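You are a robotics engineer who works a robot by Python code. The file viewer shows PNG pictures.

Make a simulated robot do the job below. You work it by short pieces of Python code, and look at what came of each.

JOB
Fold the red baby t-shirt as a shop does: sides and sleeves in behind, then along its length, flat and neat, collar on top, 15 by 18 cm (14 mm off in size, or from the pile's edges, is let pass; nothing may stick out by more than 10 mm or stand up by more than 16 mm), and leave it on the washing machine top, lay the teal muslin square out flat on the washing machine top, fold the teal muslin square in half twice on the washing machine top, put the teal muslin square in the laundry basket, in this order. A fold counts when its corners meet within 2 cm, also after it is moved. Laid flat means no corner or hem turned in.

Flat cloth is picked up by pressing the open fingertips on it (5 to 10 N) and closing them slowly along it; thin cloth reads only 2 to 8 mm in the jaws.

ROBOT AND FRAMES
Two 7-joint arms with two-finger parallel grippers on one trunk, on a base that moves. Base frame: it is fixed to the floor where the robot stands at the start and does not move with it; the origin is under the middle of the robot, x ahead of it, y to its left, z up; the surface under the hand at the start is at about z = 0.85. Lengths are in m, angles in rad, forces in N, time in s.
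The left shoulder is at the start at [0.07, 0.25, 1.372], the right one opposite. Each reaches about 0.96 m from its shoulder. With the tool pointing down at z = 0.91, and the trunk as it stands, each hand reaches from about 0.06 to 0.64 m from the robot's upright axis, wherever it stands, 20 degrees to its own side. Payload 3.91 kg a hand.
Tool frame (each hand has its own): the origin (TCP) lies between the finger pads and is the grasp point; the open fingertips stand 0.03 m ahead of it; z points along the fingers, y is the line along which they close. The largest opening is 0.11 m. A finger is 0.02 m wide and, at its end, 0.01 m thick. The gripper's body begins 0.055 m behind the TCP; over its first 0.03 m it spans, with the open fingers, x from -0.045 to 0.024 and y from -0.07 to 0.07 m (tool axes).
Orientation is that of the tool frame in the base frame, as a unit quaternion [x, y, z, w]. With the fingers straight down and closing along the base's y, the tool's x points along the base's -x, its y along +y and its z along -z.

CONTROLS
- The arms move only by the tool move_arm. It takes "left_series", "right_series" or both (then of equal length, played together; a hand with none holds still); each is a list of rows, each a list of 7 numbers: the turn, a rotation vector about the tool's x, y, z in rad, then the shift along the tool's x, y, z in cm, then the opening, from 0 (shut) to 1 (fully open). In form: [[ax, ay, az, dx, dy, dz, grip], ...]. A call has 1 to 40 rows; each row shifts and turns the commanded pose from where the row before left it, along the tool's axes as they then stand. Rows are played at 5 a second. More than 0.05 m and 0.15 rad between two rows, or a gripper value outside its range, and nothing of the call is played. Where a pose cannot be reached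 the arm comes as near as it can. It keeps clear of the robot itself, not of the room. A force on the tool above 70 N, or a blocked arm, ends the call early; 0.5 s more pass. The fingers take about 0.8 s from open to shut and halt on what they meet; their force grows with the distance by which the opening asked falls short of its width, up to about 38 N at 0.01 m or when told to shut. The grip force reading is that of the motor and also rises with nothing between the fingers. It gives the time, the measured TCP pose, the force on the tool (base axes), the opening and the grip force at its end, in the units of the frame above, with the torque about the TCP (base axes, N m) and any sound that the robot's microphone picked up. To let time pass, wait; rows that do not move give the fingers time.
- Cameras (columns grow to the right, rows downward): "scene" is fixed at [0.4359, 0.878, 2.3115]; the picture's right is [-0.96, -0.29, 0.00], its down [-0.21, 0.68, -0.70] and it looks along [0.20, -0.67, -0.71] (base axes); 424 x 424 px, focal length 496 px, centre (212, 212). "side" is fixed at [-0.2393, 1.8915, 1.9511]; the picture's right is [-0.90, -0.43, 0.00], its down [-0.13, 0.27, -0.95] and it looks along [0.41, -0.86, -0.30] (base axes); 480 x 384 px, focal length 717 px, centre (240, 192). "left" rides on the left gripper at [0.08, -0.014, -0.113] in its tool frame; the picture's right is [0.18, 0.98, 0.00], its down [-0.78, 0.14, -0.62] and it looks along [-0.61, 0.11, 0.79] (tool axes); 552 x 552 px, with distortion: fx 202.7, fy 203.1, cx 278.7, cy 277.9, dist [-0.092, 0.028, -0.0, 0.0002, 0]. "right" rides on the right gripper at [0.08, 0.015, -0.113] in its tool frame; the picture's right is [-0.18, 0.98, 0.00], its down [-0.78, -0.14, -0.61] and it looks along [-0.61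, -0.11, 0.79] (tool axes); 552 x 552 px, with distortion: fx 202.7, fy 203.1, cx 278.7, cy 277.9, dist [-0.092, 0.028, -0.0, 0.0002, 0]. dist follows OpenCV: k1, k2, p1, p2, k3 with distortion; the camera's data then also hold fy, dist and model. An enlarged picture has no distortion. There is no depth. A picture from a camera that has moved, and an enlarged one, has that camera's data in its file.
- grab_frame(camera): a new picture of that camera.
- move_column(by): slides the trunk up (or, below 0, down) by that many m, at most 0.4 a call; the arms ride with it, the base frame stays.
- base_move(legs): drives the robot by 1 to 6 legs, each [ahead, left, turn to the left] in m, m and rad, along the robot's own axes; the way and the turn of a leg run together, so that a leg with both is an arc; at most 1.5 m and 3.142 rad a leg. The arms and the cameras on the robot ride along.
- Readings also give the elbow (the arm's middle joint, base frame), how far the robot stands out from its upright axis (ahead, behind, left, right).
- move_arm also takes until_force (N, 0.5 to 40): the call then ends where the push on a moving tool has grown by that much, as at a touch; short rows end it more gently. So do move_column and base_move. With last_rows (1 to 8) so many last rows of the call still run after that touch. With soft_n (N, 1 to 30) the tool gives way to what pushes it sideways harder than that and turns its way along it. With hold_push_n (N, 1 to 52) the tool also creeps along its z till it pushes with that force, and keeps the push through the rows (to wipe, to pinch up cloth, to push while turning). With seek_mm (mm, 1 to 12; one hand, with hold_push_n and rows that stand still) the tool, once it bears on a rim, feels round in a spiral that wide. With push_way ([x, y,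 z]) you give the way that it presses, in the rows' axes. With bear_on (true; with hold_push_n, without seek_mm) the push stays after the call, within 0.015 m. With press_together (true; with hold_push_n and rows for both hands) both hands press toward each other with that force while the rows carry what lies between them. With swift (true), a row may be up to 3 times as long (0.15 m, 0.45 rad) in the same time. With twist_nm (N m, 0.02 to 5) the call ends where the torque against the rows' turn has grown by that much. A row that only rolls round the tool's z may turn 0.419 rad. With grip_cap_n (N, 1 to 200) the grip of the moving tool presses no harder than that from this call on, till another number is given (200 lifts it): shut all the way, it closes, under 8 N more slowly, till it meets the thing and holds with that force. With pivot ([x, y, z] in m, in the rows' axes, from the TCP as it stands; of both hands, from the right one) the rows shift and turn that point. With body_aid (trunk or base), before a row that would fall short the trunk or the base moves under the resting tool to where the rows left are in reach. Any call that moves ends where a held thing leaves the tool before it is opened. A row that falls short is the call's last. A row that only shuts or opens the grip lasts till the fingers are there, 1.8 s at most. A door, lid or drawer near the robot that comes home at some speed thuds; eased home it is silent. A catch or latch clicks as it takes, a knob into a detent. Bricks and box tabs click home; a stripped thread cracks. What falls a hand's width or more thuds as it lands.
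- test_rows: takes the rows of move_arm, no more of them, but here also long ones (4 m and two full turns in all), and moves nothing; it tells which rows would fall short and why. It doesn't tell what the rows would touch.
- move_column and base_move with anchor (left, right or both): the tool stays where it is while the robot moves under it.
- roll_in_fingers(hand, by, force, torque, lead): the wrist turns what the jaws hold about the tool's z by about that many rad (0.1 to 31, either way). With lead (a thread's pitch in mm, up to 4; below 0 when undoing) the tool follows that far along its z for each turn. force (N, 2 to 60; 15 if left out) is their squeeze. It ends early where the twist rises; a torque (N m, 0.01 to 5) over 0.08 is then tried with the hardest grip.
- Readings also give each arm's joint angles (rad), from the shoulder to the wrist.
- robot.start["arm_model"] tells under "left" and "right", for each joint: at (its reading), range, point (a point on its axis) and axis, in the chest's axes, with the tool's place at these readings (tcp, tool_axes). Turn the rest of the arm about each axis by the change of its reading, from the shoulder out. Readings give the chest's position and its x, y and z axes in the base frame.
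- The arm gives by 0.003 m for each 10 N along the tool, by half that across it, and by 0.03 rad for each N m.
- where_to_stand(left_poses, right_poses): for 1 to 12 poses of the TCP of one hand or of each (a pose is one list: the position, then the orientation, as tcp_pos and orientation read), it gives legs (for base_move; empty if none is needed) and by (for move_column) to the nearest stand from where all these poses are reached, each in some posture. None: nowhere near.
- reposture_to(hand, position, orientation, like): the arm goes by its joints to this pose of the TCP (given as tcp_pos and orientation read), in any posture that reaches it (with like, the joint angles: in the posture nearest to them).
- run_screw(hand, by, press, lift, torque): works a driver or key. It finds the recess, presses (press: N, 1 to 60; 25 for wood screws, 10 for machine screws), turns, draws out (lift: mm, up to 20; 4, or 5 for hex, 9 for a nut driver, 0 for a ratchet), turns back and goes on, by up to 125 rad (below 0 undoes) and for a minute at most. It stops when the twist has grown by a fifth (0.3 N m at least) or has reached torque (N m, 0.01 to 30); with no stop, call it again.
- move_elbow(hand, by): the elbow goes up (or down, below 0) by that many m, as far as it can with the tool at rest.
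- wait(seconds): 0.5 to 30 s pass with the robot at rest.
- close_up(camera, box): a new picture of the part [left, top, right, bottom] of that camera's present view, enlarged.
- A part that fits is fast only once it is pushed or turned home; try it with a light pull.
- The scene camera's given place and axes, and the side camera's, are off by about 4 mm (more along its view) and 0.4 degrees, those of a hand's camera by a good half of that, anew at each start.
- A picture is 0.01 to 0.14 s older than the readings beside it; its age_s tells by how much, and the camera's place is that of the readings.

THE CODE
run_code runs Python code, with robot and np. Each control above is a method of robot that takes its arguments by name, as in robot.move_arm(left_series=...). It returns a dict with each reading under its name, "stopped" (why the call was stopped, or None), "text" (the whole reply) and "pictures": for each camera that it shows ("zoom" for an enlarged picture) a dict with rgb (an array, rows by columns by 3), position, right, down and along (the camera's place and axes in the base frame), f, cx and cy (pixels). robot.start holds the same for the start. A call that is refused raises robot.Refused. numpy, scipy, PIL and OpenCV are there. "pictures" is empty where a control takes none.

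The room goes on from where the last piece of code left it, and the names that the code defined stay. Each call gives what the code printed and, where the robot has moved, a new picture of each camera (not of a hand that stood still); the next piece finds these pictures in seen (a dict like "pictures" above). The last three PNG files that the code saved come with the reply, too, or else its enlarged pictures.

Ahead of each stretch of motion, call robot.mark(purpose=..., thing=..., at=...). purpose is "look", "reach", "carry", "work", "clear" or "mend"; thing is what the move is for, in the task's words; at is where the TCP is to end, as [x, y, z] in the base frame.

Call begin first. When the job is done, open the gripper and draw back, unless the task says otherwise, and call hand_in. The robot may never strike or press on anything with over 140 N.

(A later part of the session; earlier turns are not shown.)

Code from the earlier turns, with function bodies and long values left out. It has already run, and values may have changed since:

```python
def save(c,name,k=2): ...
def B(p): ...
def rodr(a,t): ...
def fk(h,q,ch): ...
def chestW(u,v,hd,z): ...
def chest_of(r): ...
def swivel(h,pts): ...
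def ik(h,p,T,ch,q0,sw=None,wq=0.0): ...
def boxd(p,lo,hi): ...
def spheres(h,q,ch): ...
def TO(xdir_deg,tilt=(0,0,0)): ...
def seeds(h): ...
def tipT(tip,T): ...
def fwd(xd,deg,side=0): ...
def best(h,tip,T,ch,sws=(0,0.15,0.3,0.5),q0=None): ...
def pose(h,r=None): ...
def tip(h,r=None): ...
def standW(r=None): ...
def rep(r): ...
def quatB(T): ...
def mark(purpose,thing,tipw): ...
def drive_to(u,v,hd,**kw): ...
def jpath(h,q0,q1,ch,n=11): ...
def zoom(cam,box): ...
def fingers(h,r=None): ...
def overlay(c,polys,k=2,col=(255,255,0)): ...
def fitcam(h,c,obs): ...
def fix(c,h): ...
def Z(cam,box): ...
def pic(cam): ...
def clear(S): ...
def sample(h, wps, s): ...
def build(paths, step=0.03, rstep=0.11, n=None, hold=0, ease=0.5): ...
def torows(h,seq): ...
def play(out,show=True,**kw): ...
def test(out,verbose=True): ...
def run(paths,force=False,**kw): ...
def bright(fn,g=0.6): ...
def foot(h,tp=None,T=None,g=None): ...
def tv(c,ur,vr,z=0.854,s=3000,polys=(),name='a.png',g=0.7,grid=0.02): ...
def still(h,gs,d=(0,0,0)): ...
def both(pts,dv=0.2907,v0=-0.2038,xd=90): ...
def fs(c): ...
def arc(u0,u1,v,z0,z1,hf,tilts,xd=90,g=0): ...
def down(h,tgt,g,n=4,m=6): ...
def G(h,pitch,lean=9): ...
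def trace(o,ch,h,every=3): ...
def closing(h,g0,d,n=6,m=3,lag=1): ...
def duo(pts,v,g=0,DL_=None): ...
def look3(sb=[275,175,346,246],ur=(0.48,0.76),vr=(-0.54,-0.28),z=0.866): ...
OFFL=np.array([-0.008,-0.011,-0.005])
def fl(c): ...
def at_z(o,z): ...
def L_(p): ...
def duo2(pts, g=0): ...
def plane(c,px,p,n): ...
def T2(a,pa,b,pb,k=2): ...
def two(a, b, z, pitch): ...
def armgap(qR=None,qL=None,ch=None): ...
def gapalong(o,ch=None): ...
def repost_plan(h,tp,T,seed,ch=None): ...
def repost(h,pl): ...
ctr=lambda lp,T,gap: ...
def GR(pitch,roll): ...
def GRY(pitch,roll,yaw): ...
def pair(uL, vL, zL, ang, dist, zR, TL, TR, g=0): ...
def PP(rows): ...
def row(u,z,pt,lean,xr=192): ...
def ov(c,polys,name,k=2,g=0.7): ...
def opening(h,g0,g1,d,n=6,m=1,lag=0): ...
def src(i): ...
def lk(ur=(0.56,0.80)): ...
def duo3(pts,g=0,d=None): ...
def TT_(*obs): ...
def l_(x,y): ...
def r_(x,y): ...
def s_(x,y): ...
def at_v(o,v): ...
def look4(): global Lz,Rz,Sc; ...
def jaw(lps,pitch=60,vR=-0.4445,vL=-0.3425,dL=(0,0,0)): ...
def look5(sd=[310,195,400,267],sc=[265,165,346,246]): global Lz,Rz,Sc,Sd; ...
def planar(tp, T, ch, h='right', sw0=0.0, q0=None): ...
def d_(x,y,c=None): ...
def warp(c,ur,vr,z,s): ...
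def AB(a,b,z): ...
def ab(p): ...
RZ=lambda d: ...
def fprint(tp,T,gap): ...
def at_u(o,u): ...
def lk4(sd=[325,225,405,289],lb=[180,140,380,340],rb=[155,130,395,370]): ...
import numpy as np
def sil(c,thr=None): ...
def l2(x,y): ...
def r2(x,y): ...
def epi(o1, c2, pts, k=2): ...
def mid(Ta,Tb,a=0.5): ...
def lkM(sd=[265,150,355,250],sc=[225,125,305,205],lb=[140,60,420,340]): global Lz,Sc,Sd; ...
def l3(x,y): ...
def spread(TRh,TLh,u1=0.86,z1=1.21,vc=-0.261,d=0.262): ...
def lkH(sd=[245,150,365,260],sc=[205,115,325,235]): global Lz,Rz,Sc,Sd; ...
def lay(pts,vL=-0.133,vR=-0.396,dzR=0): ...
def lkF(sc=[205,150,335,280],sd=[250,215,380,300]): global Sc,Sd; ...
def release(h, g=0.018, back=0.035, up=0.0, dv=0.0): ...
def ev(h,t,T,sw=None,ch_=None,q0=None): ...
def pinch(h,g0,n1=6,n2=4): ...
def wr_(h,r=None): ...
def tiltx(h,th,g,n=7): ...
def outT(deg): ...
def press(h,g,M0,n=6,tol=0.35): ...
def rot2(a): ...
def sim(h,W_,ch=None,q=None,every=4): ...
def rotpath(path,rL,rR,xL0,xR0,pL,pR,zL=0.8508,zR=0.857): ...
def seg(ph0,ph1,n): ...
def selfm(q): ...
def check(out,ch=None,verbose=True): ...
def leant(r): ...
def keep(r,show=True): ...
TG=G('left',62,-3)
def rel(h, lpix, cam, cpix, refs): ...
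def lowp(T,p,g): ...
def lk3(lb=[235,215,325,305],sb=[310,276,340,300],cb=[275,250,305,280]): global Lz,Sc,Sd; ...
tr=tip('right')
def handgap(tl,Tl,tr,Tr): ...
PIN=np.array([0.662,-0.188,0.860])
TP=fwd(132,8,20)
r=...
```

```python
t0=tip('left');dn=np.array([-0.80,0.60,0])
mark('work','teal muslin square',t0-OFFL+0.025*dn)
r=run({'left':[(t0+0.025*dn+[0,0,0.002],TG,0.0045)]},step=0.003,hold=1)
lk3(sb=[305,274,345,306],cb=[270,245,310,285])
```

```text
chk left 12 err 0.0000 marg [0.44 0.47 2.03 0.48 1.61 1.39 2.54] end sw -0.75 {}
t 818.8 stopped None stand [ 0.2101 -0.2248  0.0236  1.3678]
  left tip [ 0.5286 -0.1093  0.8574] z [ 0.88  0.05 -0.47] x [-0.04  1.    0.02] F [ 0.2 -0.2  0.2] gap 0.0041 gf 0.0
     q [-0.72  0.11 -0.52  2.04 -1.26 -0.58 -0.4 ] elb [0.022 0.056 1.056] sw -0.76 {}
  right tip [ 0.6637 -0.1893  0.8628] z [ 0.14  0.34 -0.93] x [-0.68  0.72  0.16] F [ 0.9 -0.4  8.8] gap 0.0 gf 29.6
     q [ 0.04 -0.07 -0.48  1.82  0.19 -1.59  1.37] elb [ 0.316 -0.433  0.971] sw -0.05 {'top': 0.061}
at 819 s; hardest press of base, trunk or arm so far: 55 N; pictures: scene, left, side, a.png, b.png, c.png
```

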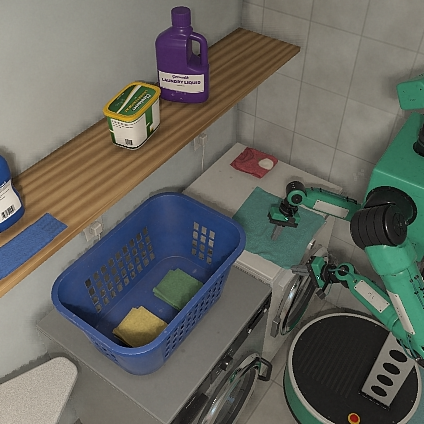

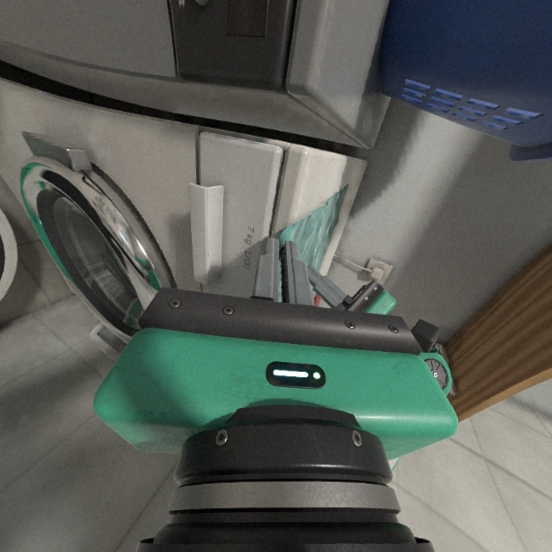

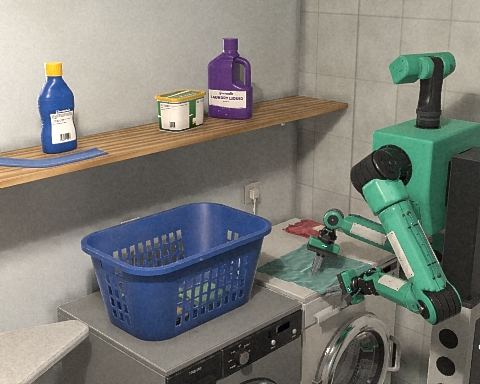

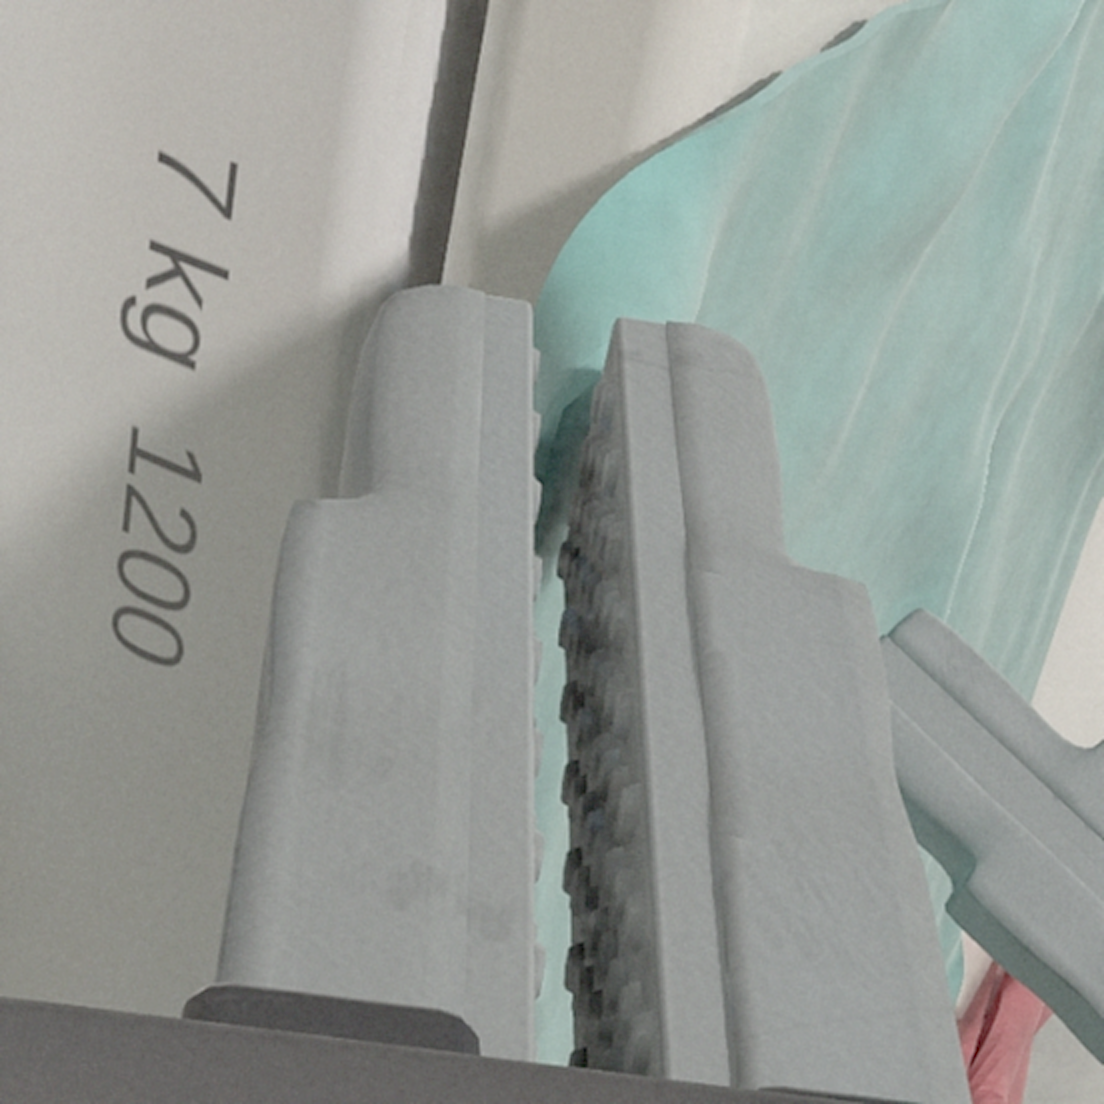

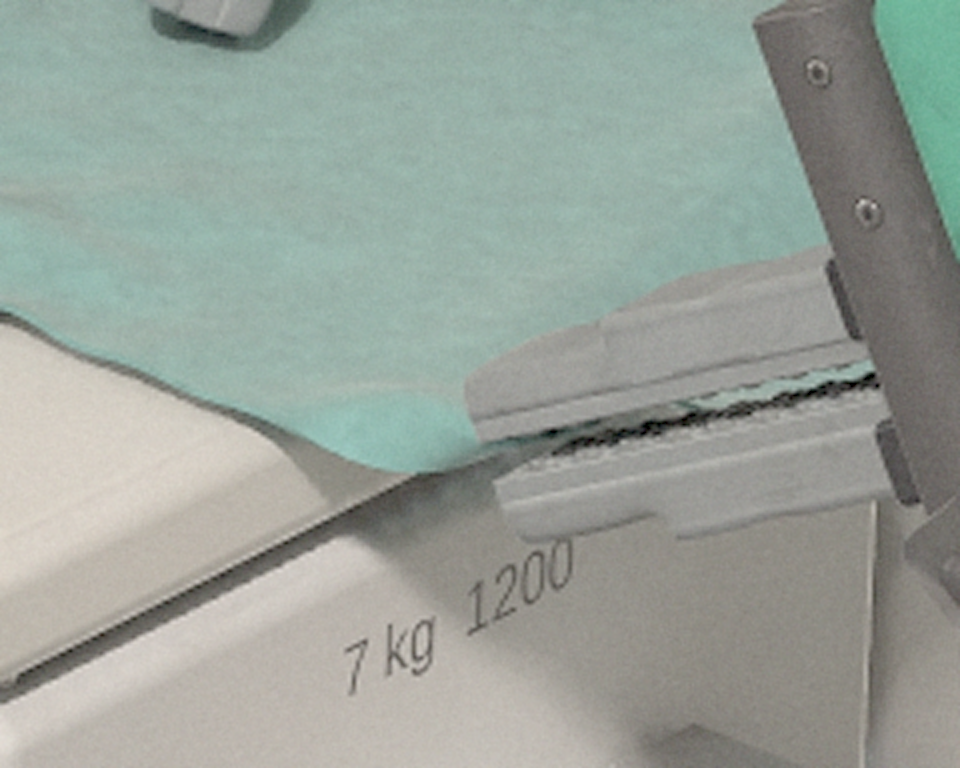

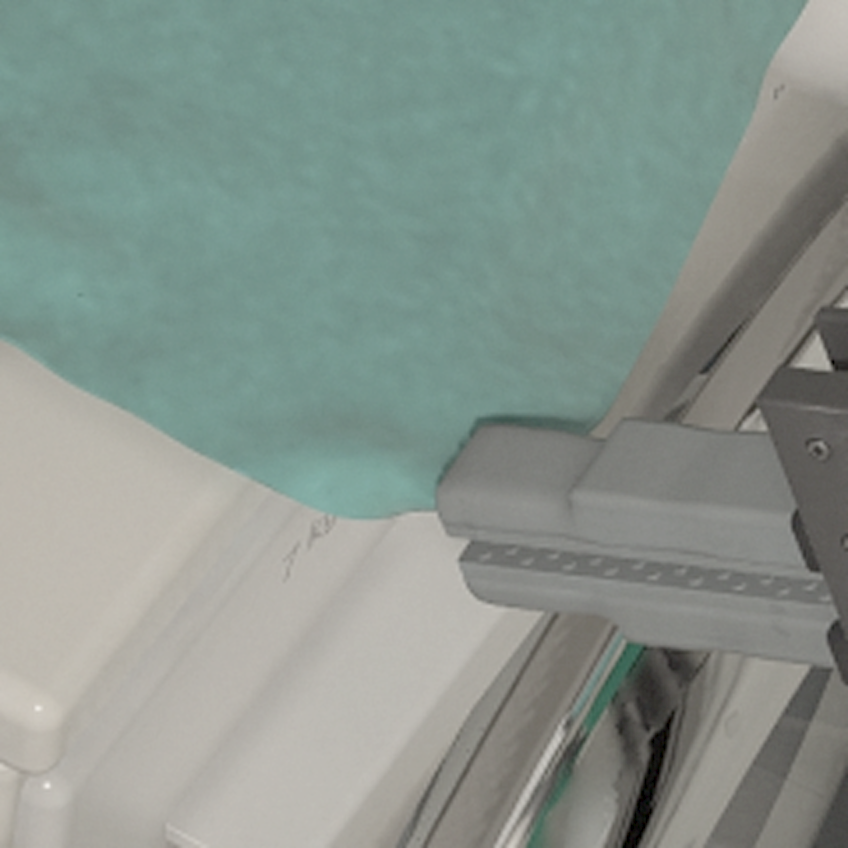

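```python
t0=tip('left')
r=run({'left':[(t0+0.016*dn+[0,0,-0.012],TG,0.03)]},step=0.005,hold=2)
lk3(lb=[235,210,335,310],sb=[305,274,345,306],cb=[270,245,310,285])
```

```text
chk left 7 err 0.0000 marg [0.42 0.51 2.05 0.48 1.55 1.42 2.6 ] end sw -0.81 {}
t 820.7 stopped None stand [ 0.2101 -0.2248  0.0236  1.3678]
  left tip [ 0.516  -0.0992  0.8453] z [ 0.88  0.05 -0.47] x [-0.04  1.    0.03] F [0.3 0.2 0.3] gap 0.0302 gf 0.1
     q [-0.74  0.12 -0.5   2.02 -1.32 -0.56 -0.33] elb [0.014 0.062 1.063] sw -0.82 {}
  right tip [ 0.6637 -0.1892  0.8629] z [ 0.14  0.34 -0.93] x [-0.68  0.72  0.16] F [ 1.  -0.2  6.7] gap 0.0 gf 29.3
     q [ 0.04 -0.07 -0.48  1.82  0.19 -1.59  1.37] elb [ 0.316 -0.433  0.971] sw -0.05 {'top': 0.061}
at 821 s; hardest press of base, trunk or arm so far: 55 N; pictures: scene, left, side, a.png, b.png, c.png
```

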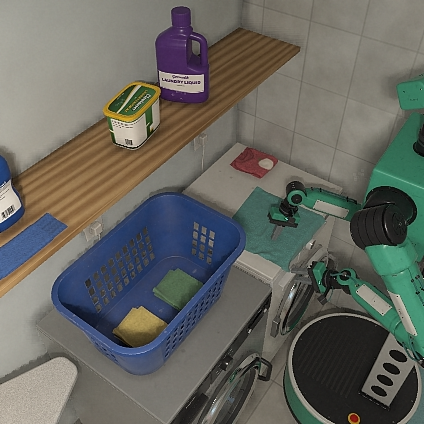

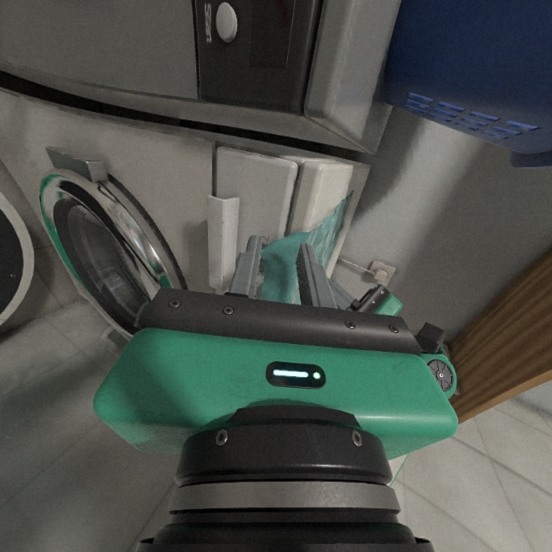

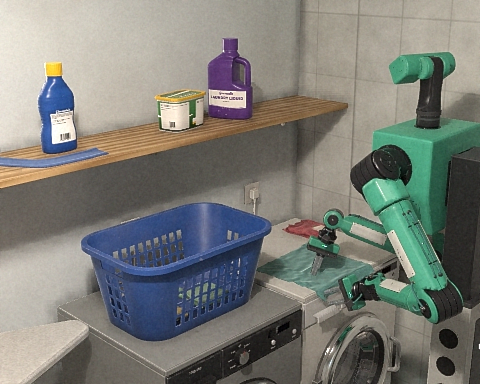

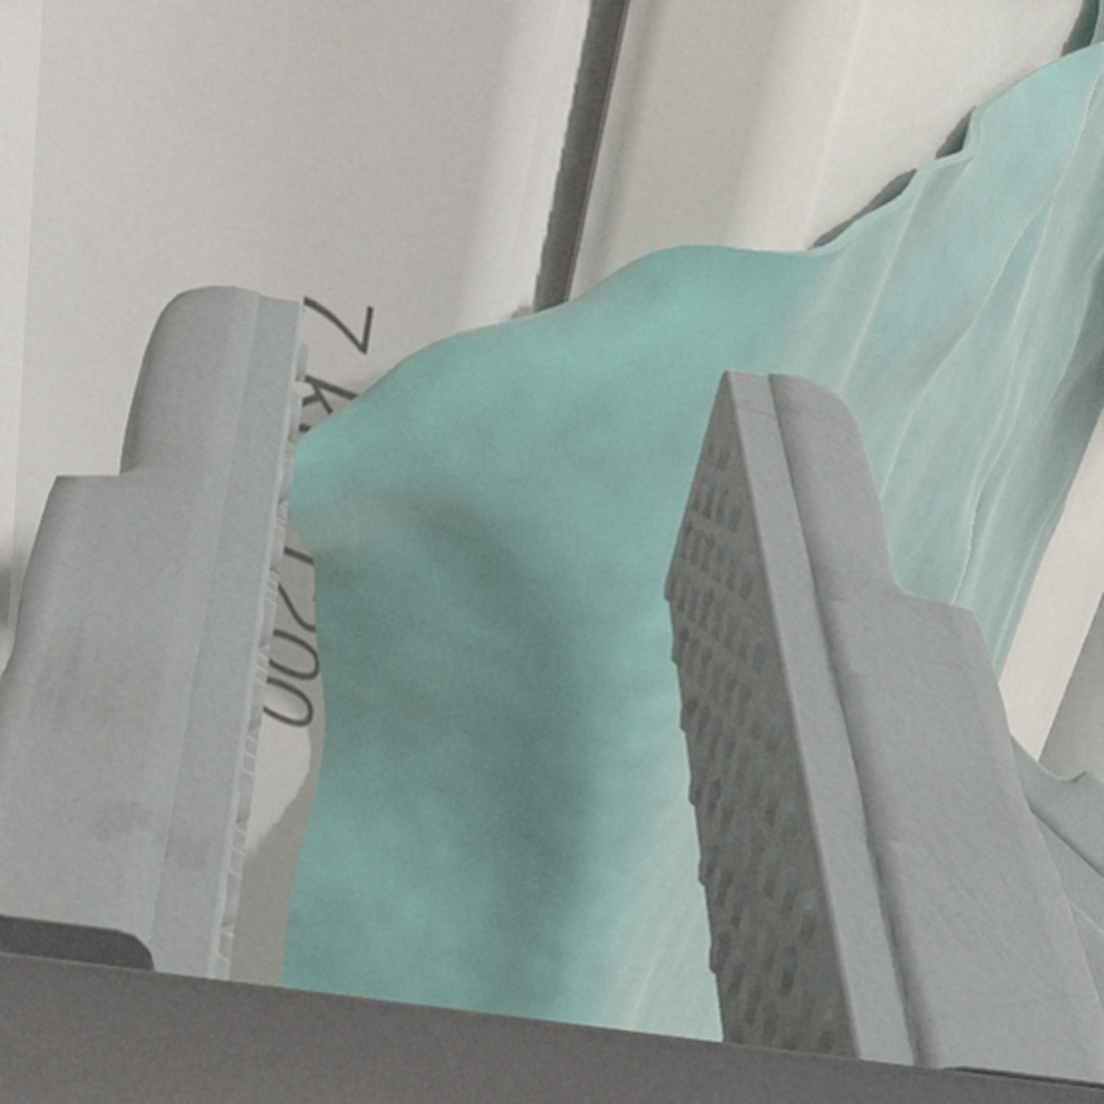

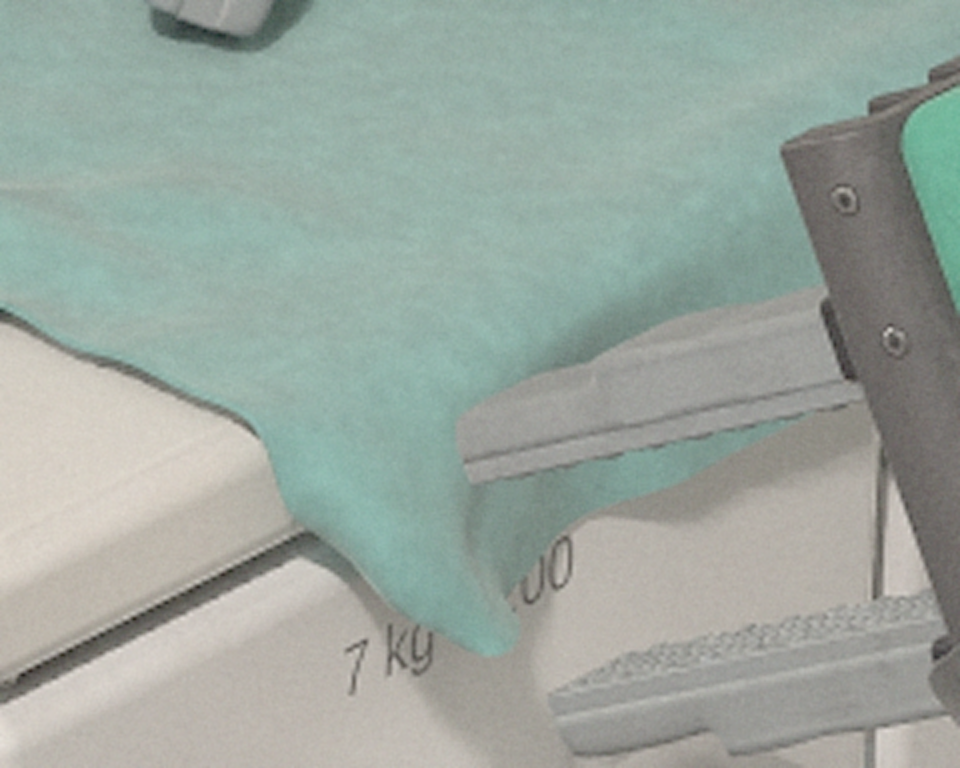

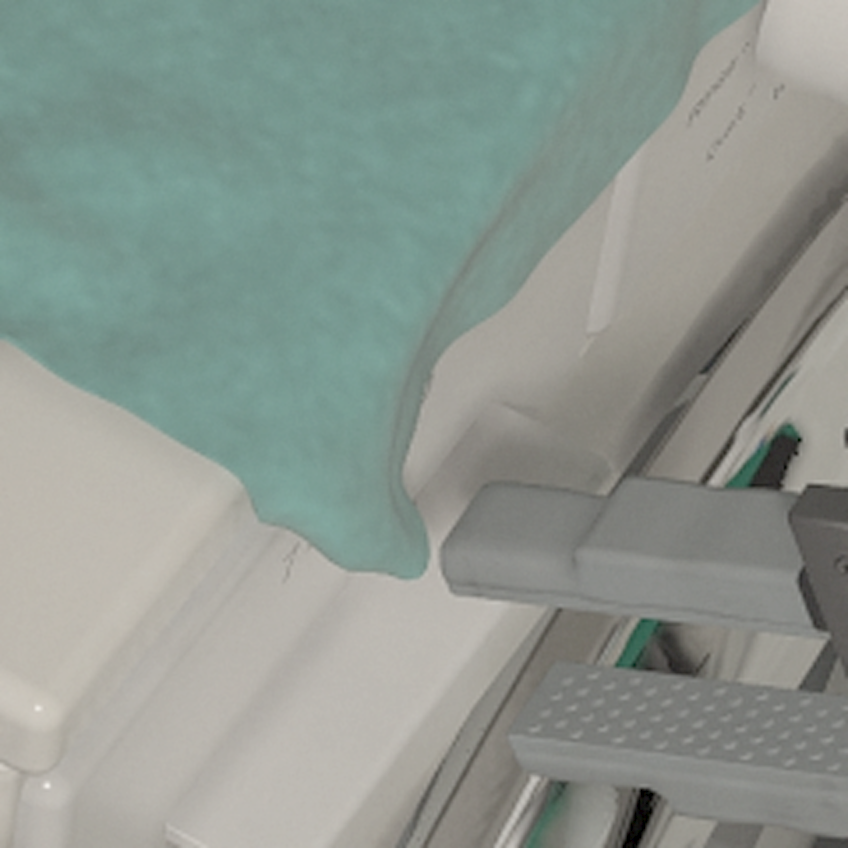

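```python
for nm,a,b,c in [('edge',(243,480),(262,435),(815,250)),('k1',(260,520),(290,510),(670,247)),('k2',(345,570),(385,600),(440,338)),('tip',(415,578),(497,656),(285,450)),('tip2',(428,555),(520,635),(290,500))]:
    print(nm,TT_(s_(*a),l2(*c)),TT_(d_(*b),l2(*c)))
c=zoom('side',[318,292,332,303]);save(c,'a.png',2);bright('a.png',0.6)
c2=zoom('scene',[205,150,345,290]);_=tv(fs(c2),(0.50,0.95),(-0.50,-0.04),z=0.857,s=2000,name='c.png')
Rz=robot.grab_frame(camera='right')['pictures']['right'];_=tv(Rz,(0.50,0.95),(-0.50,-0.0),z=0.857,s=2000,name='b.png')
```

```text
edge (array([ 0.565 , -0.0801,  0.86  ]), array([1.8, 1.8])) (array([ 0.5581, -0.0778,  0.8604]), array([2.7, 2.7]))
k1 (array([ 0.5618, -0.0829,  0.8483]), array([1.9, 1.9])) (array([ 0.5548, -0.0806,  0.8489]), array([2.9, 2.9]))
k2 (array([ 0.5483, -0.0922,  0.8344]), array([1.9, 1.9])) (array([ 0.546 , -0.0919,  0.8335]), array([2.9, 2.9]))
tip (array([ 0.5398, -0.1037,  0.8258]), array([1.5, 1.5])) (array([ 0.531 , -0.0992,  0.8277]), array([3.3, 3.3]))
tip2 (array([ 0.5401, -0.1085,  0.8269]), array([1.3, 1.3])) (array([ 0.5292, -0.1023,  0.8302]), array([2.9, 2.9]))
at 821 s; hardest press of base, trunk or arm so far: 55 N; pictures: a.png, c.png, b.png
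```

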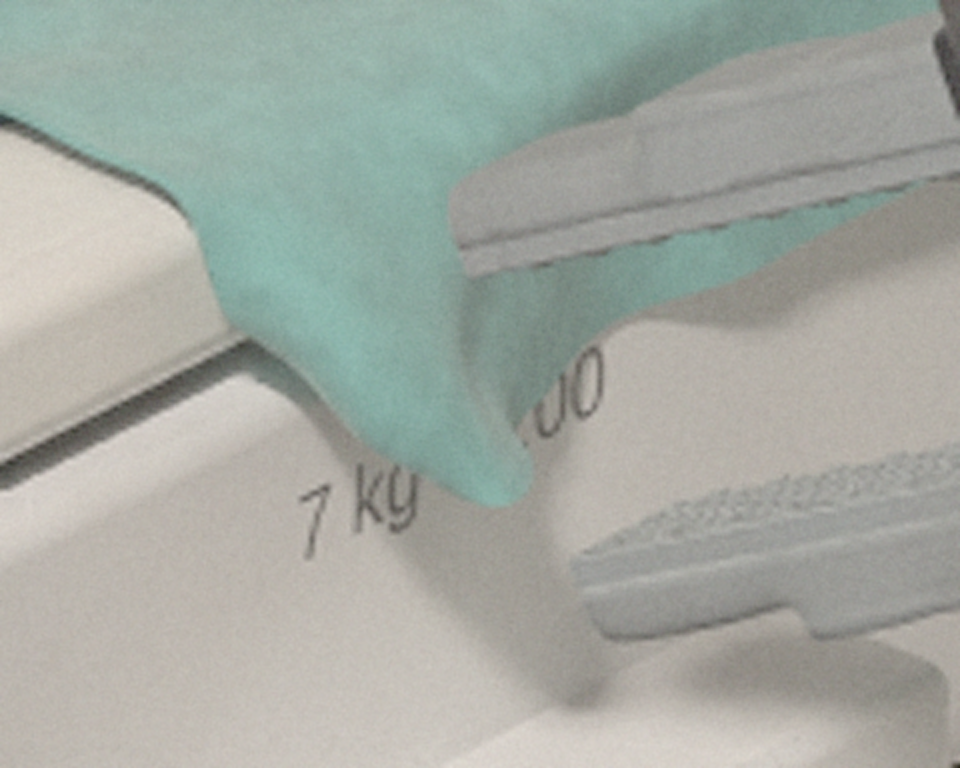

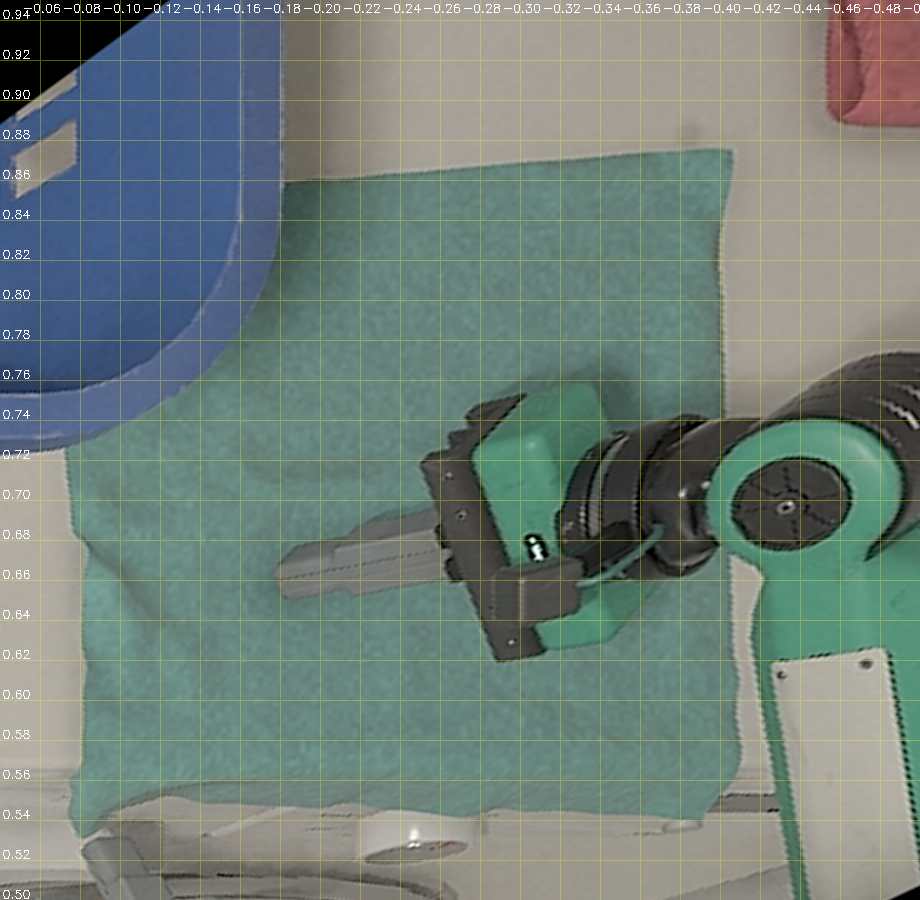

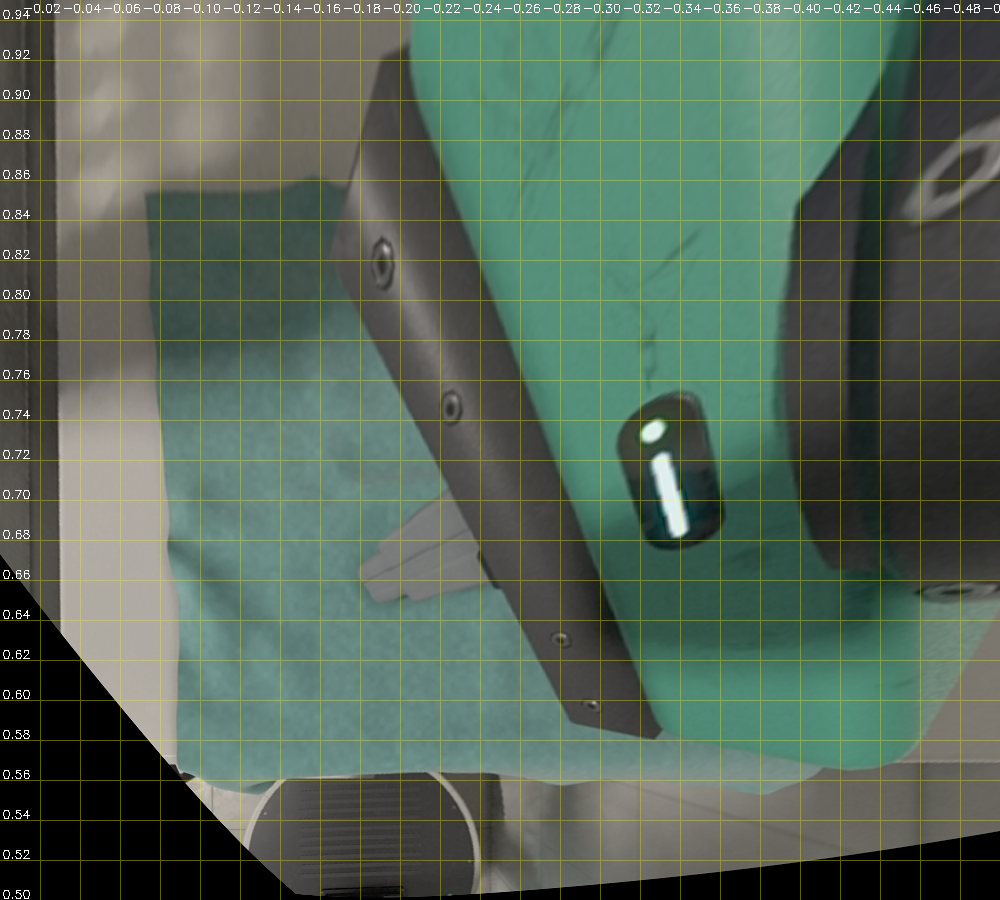

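```python
Lz=fl(zoom('left',[185,180,315,310]));save(Lz,'a.png',2);bright('a.png',0.9)
c=zoom('side',[305,284,345,324]);save(c,'b.png',2);bright('b.png',0.9);Sd=fs(c)
c=zoom('scene',[268,250,312,294]);save(c,'c.png',2);bright('c.png',0.9);Sc=fs(c)
```

```text
at 821 s; hardest press of base, trunk or arm so far: 55 N; pictures: a.png, b.png, c.png
```

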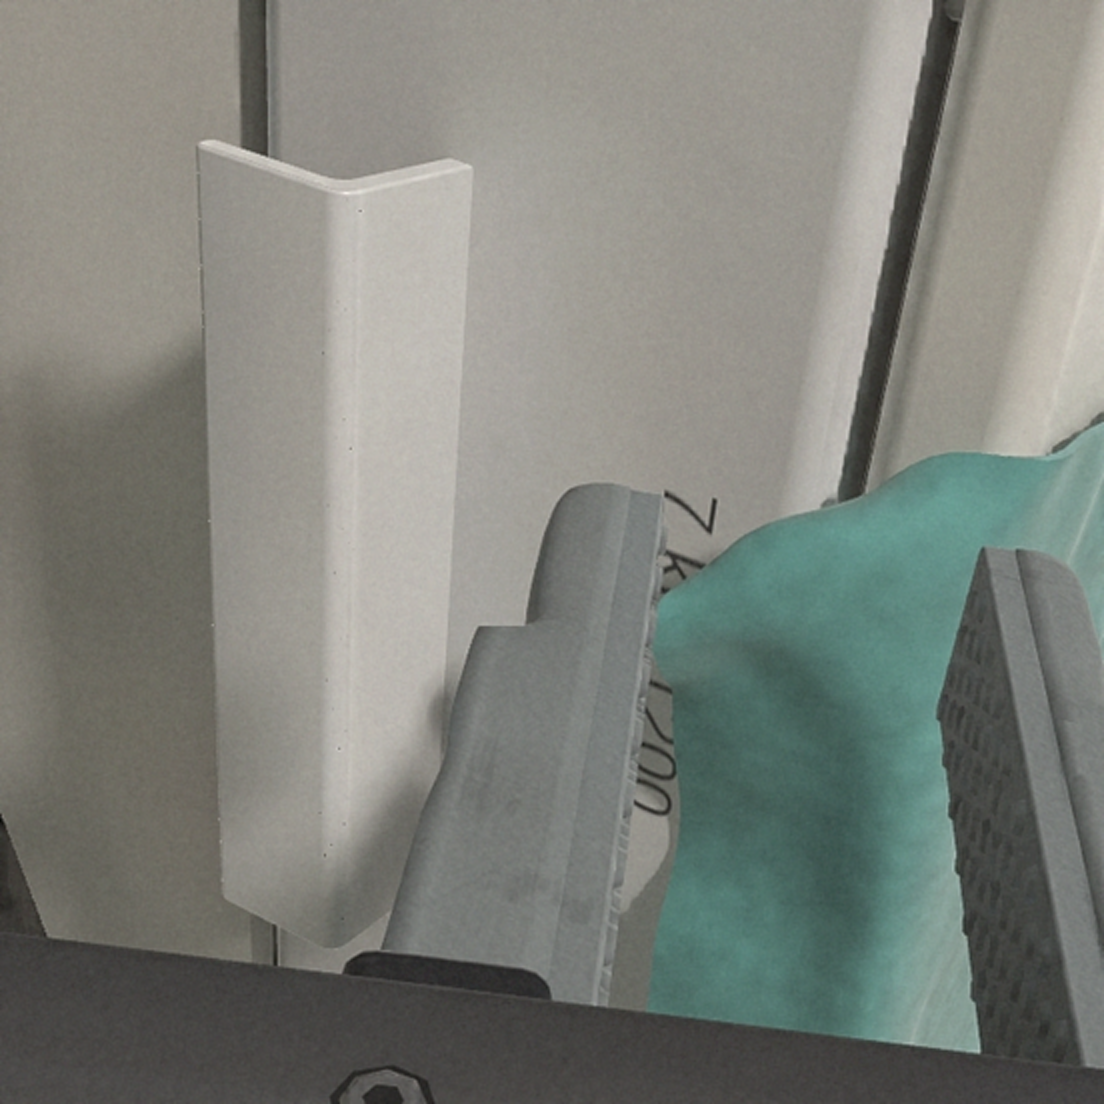

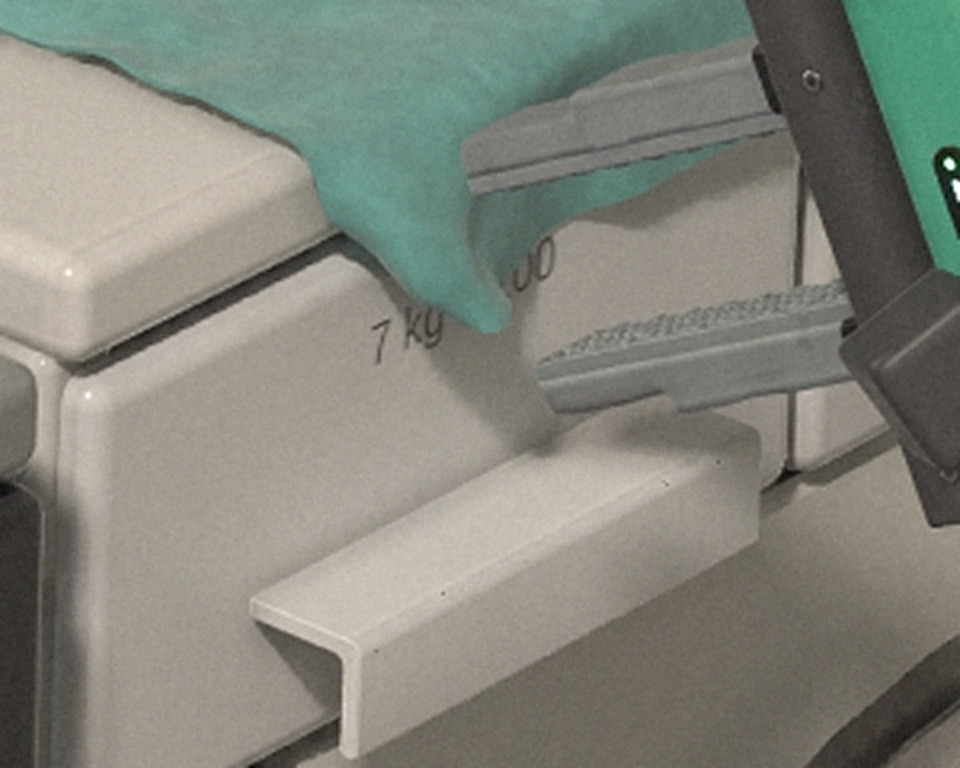

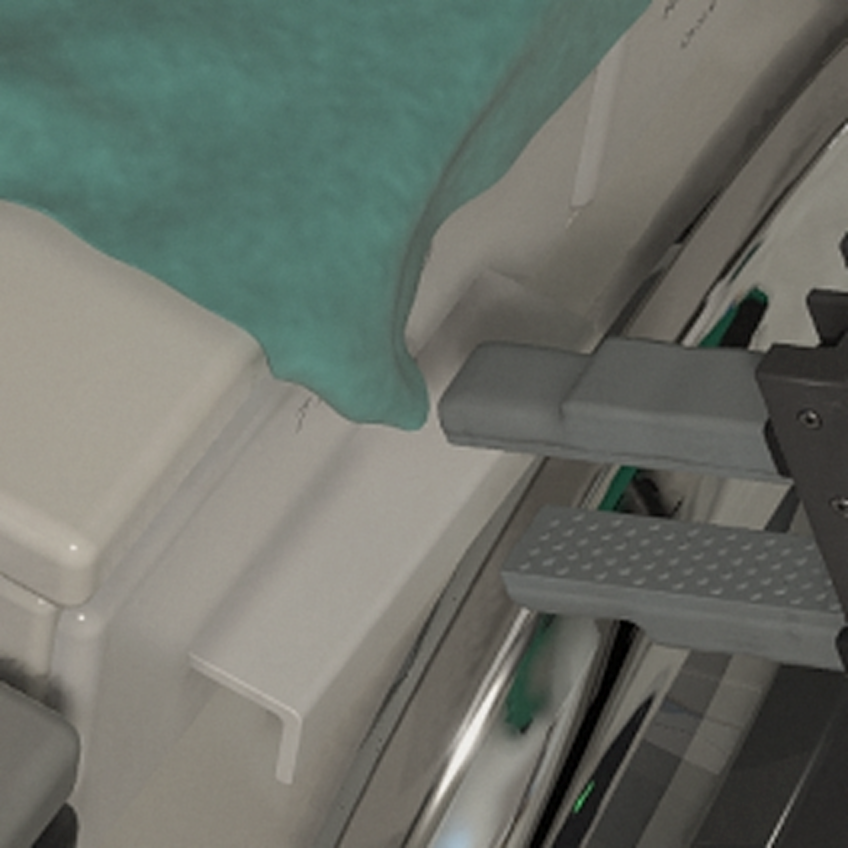

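```python
g=0.0302;refs=[((0.009,-g/2,0),(537,368)),((0.009,g/2,0),(470,196))]
for nm,b,c in [('h_root',(253,600),(455,160)),('h_front',(355,643),(350,185)),('h_rfront',(757,432),(335,945)),('tip',(495,332),(655,605)),('lidcorner',(305,155),(1052,455))]:
    print(nm,rel('left',c,Sd,b,refs))
```

```text
h_root (array([ 0.5672, -0.0856,  0.7649]), array([  9.2, -47.2,  83.4]), array([0.1, 0.1]))
h_front (array([ 0.5434, -0.0851,  0.766 ]), array([ 10.8, -57.4,  61.8]), array([1.2, 1.2]))
h_rfront (array([ 0.5357, -0.1954,  0.7723]), array([-98.9, -54.9,  46.7]), array([1.2, 1.2]))
tip (array([ 0.5405, -0.1206,  0.8169]), array([-23.2, -13.6,  33.8]), array([0.5, 0.5]))
lidcorner (array([ 0.5661, -0.0955,  0.8529]), array([ 1.8, 30.1, 40.8]), array([0.9, 0.9]))
at 821 s; hardest press of base, trunk or arm so far: 55 N; pictures: none, as the robot has not moved
```

```python
vC=-0.152
T70=G('left',70,-3);T80=G('left',80,-3);T88=G('left',88,-3)
wl=[lowp(T70,(0.522,-0.135,0.808),0.05),lowp(T70,(0.545,vC,0.802),0.058),lowp(T70,(0.561,vC,0.803),0.058)]
wl2=[lowp(T70,(0.559,vC,0.822),0.04),lowp(T80,(0.548,vC,0.842),0.02),lowp(T80,(0.544,vC,0.856),0.008),lowp(T88,(0.553,vC,0.882),0.006)]
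sim('left',wl+wl2);print(test(build({'left':wl+wl2},step=0.012),False))
```

```text
left [ 0.531 -0.135  0.831] e0.0000 [-0.64  0.11 -0.6   1.85 -1.67 -0.64  0.03] mg 0.44@0 sw -0.77 {}
left [ 0.555 -0.152  0.829] e0.0000 [-0.59  0.06 -0.6   1.81 -1.64 -0.62 -0.02] mg 0.46@1 sw -0.71 {}
left [ 0.571 -0.152  0.83 ] e0.0000 [-0.56  0.04 -0.58  1.8  -1.61 -0.6  -0.06] mg 0.45@1 sw -0.66 {}
left [ 0.566 -0.152  0.841] e0.0000 [-0.58  0.04 -0.58  1.84 -1.59 -0.6  -0.09] mg 0.45@1 sw -0.68 {}
left [ 0.55  -0.152  0.852] e0.0000 [-0.53  0.15 -0.71  1.77 -1.87 -0.78  0.24] mg 0.51@1 sw -0.62 {}
left [ 0.545 -0.152  0.86 ] e0.0000 [-0.55  0.16 -0.71  1.8  -1.87 -0.77  0.22] mg 0.56@1 sw -0.65 {}
left [ 0.553 -0.152  0.885] e0.0000 [-0.5   0.19 -0.76  1.78 -1.99 -0.87  0.34] mg 0.58@1 sw -0.55 {}
True
at 821 s; hardest press of base, trunk or arm so far: 55 N; pictures: scene, side
```

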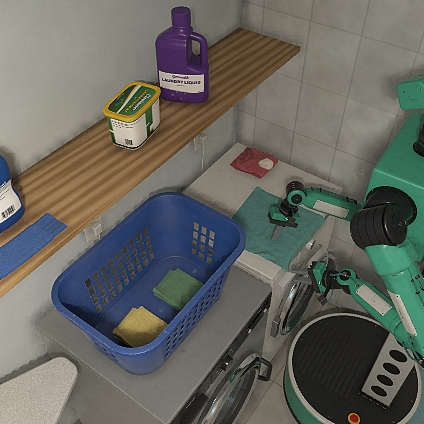

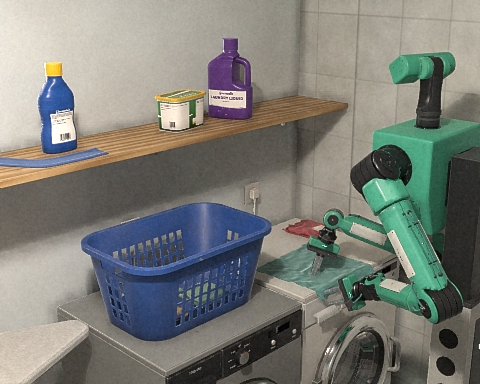

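```python
mark('mend','teal muslin square',(0.579,-0.141,0.835))
r=run({'left':wl},step=0.012,hold=1)
lk3(lb=[225,200,345,320],sb=[305,274,345,306],cb=[270,245,310,285])
```

```text
chk left 10 err 0.0000 marg [0.42 0.44 1.97 0.53 1.19 1.38 2.73] end sw -0.67 {'top': 0.061}
t 822.9 stopped None stand [ 0.2101 -0.2248  0.0236  1.3678]
  left tip [ 0.5708 -0.1526  0.8297] z [ 0.94  0.06 -0.35] x [-0.06  1.    0.02] F [ 0.1 -0.1  0.2] gap 0.0583 gf 0.0
     q [-0.58  0.02 -0.56  1.8  -1.64 -0.58 -0.06] elb [0.066 0.02  1.024] sw -0.71 {'top': 0.063}
  right tip [ 0.6637 -0.1892  0.8629] z [ 0.14  0.34 -0.93] x [-0.68  0.72  0.16] F [0.5 0.3 6.7] gap 0.0 gf 29.5
     q [ 0.04 -0.07 -0.48  1.82  0.19 -1.59  1.37] elb [ 0.316 -0.433  0.971] sw -0.05 {'top': 0.061}
at 823 s; hardest press of base, trunk or arm so far: 55 N; pictures: scene, left, side, a.png, b.png, c.png
```

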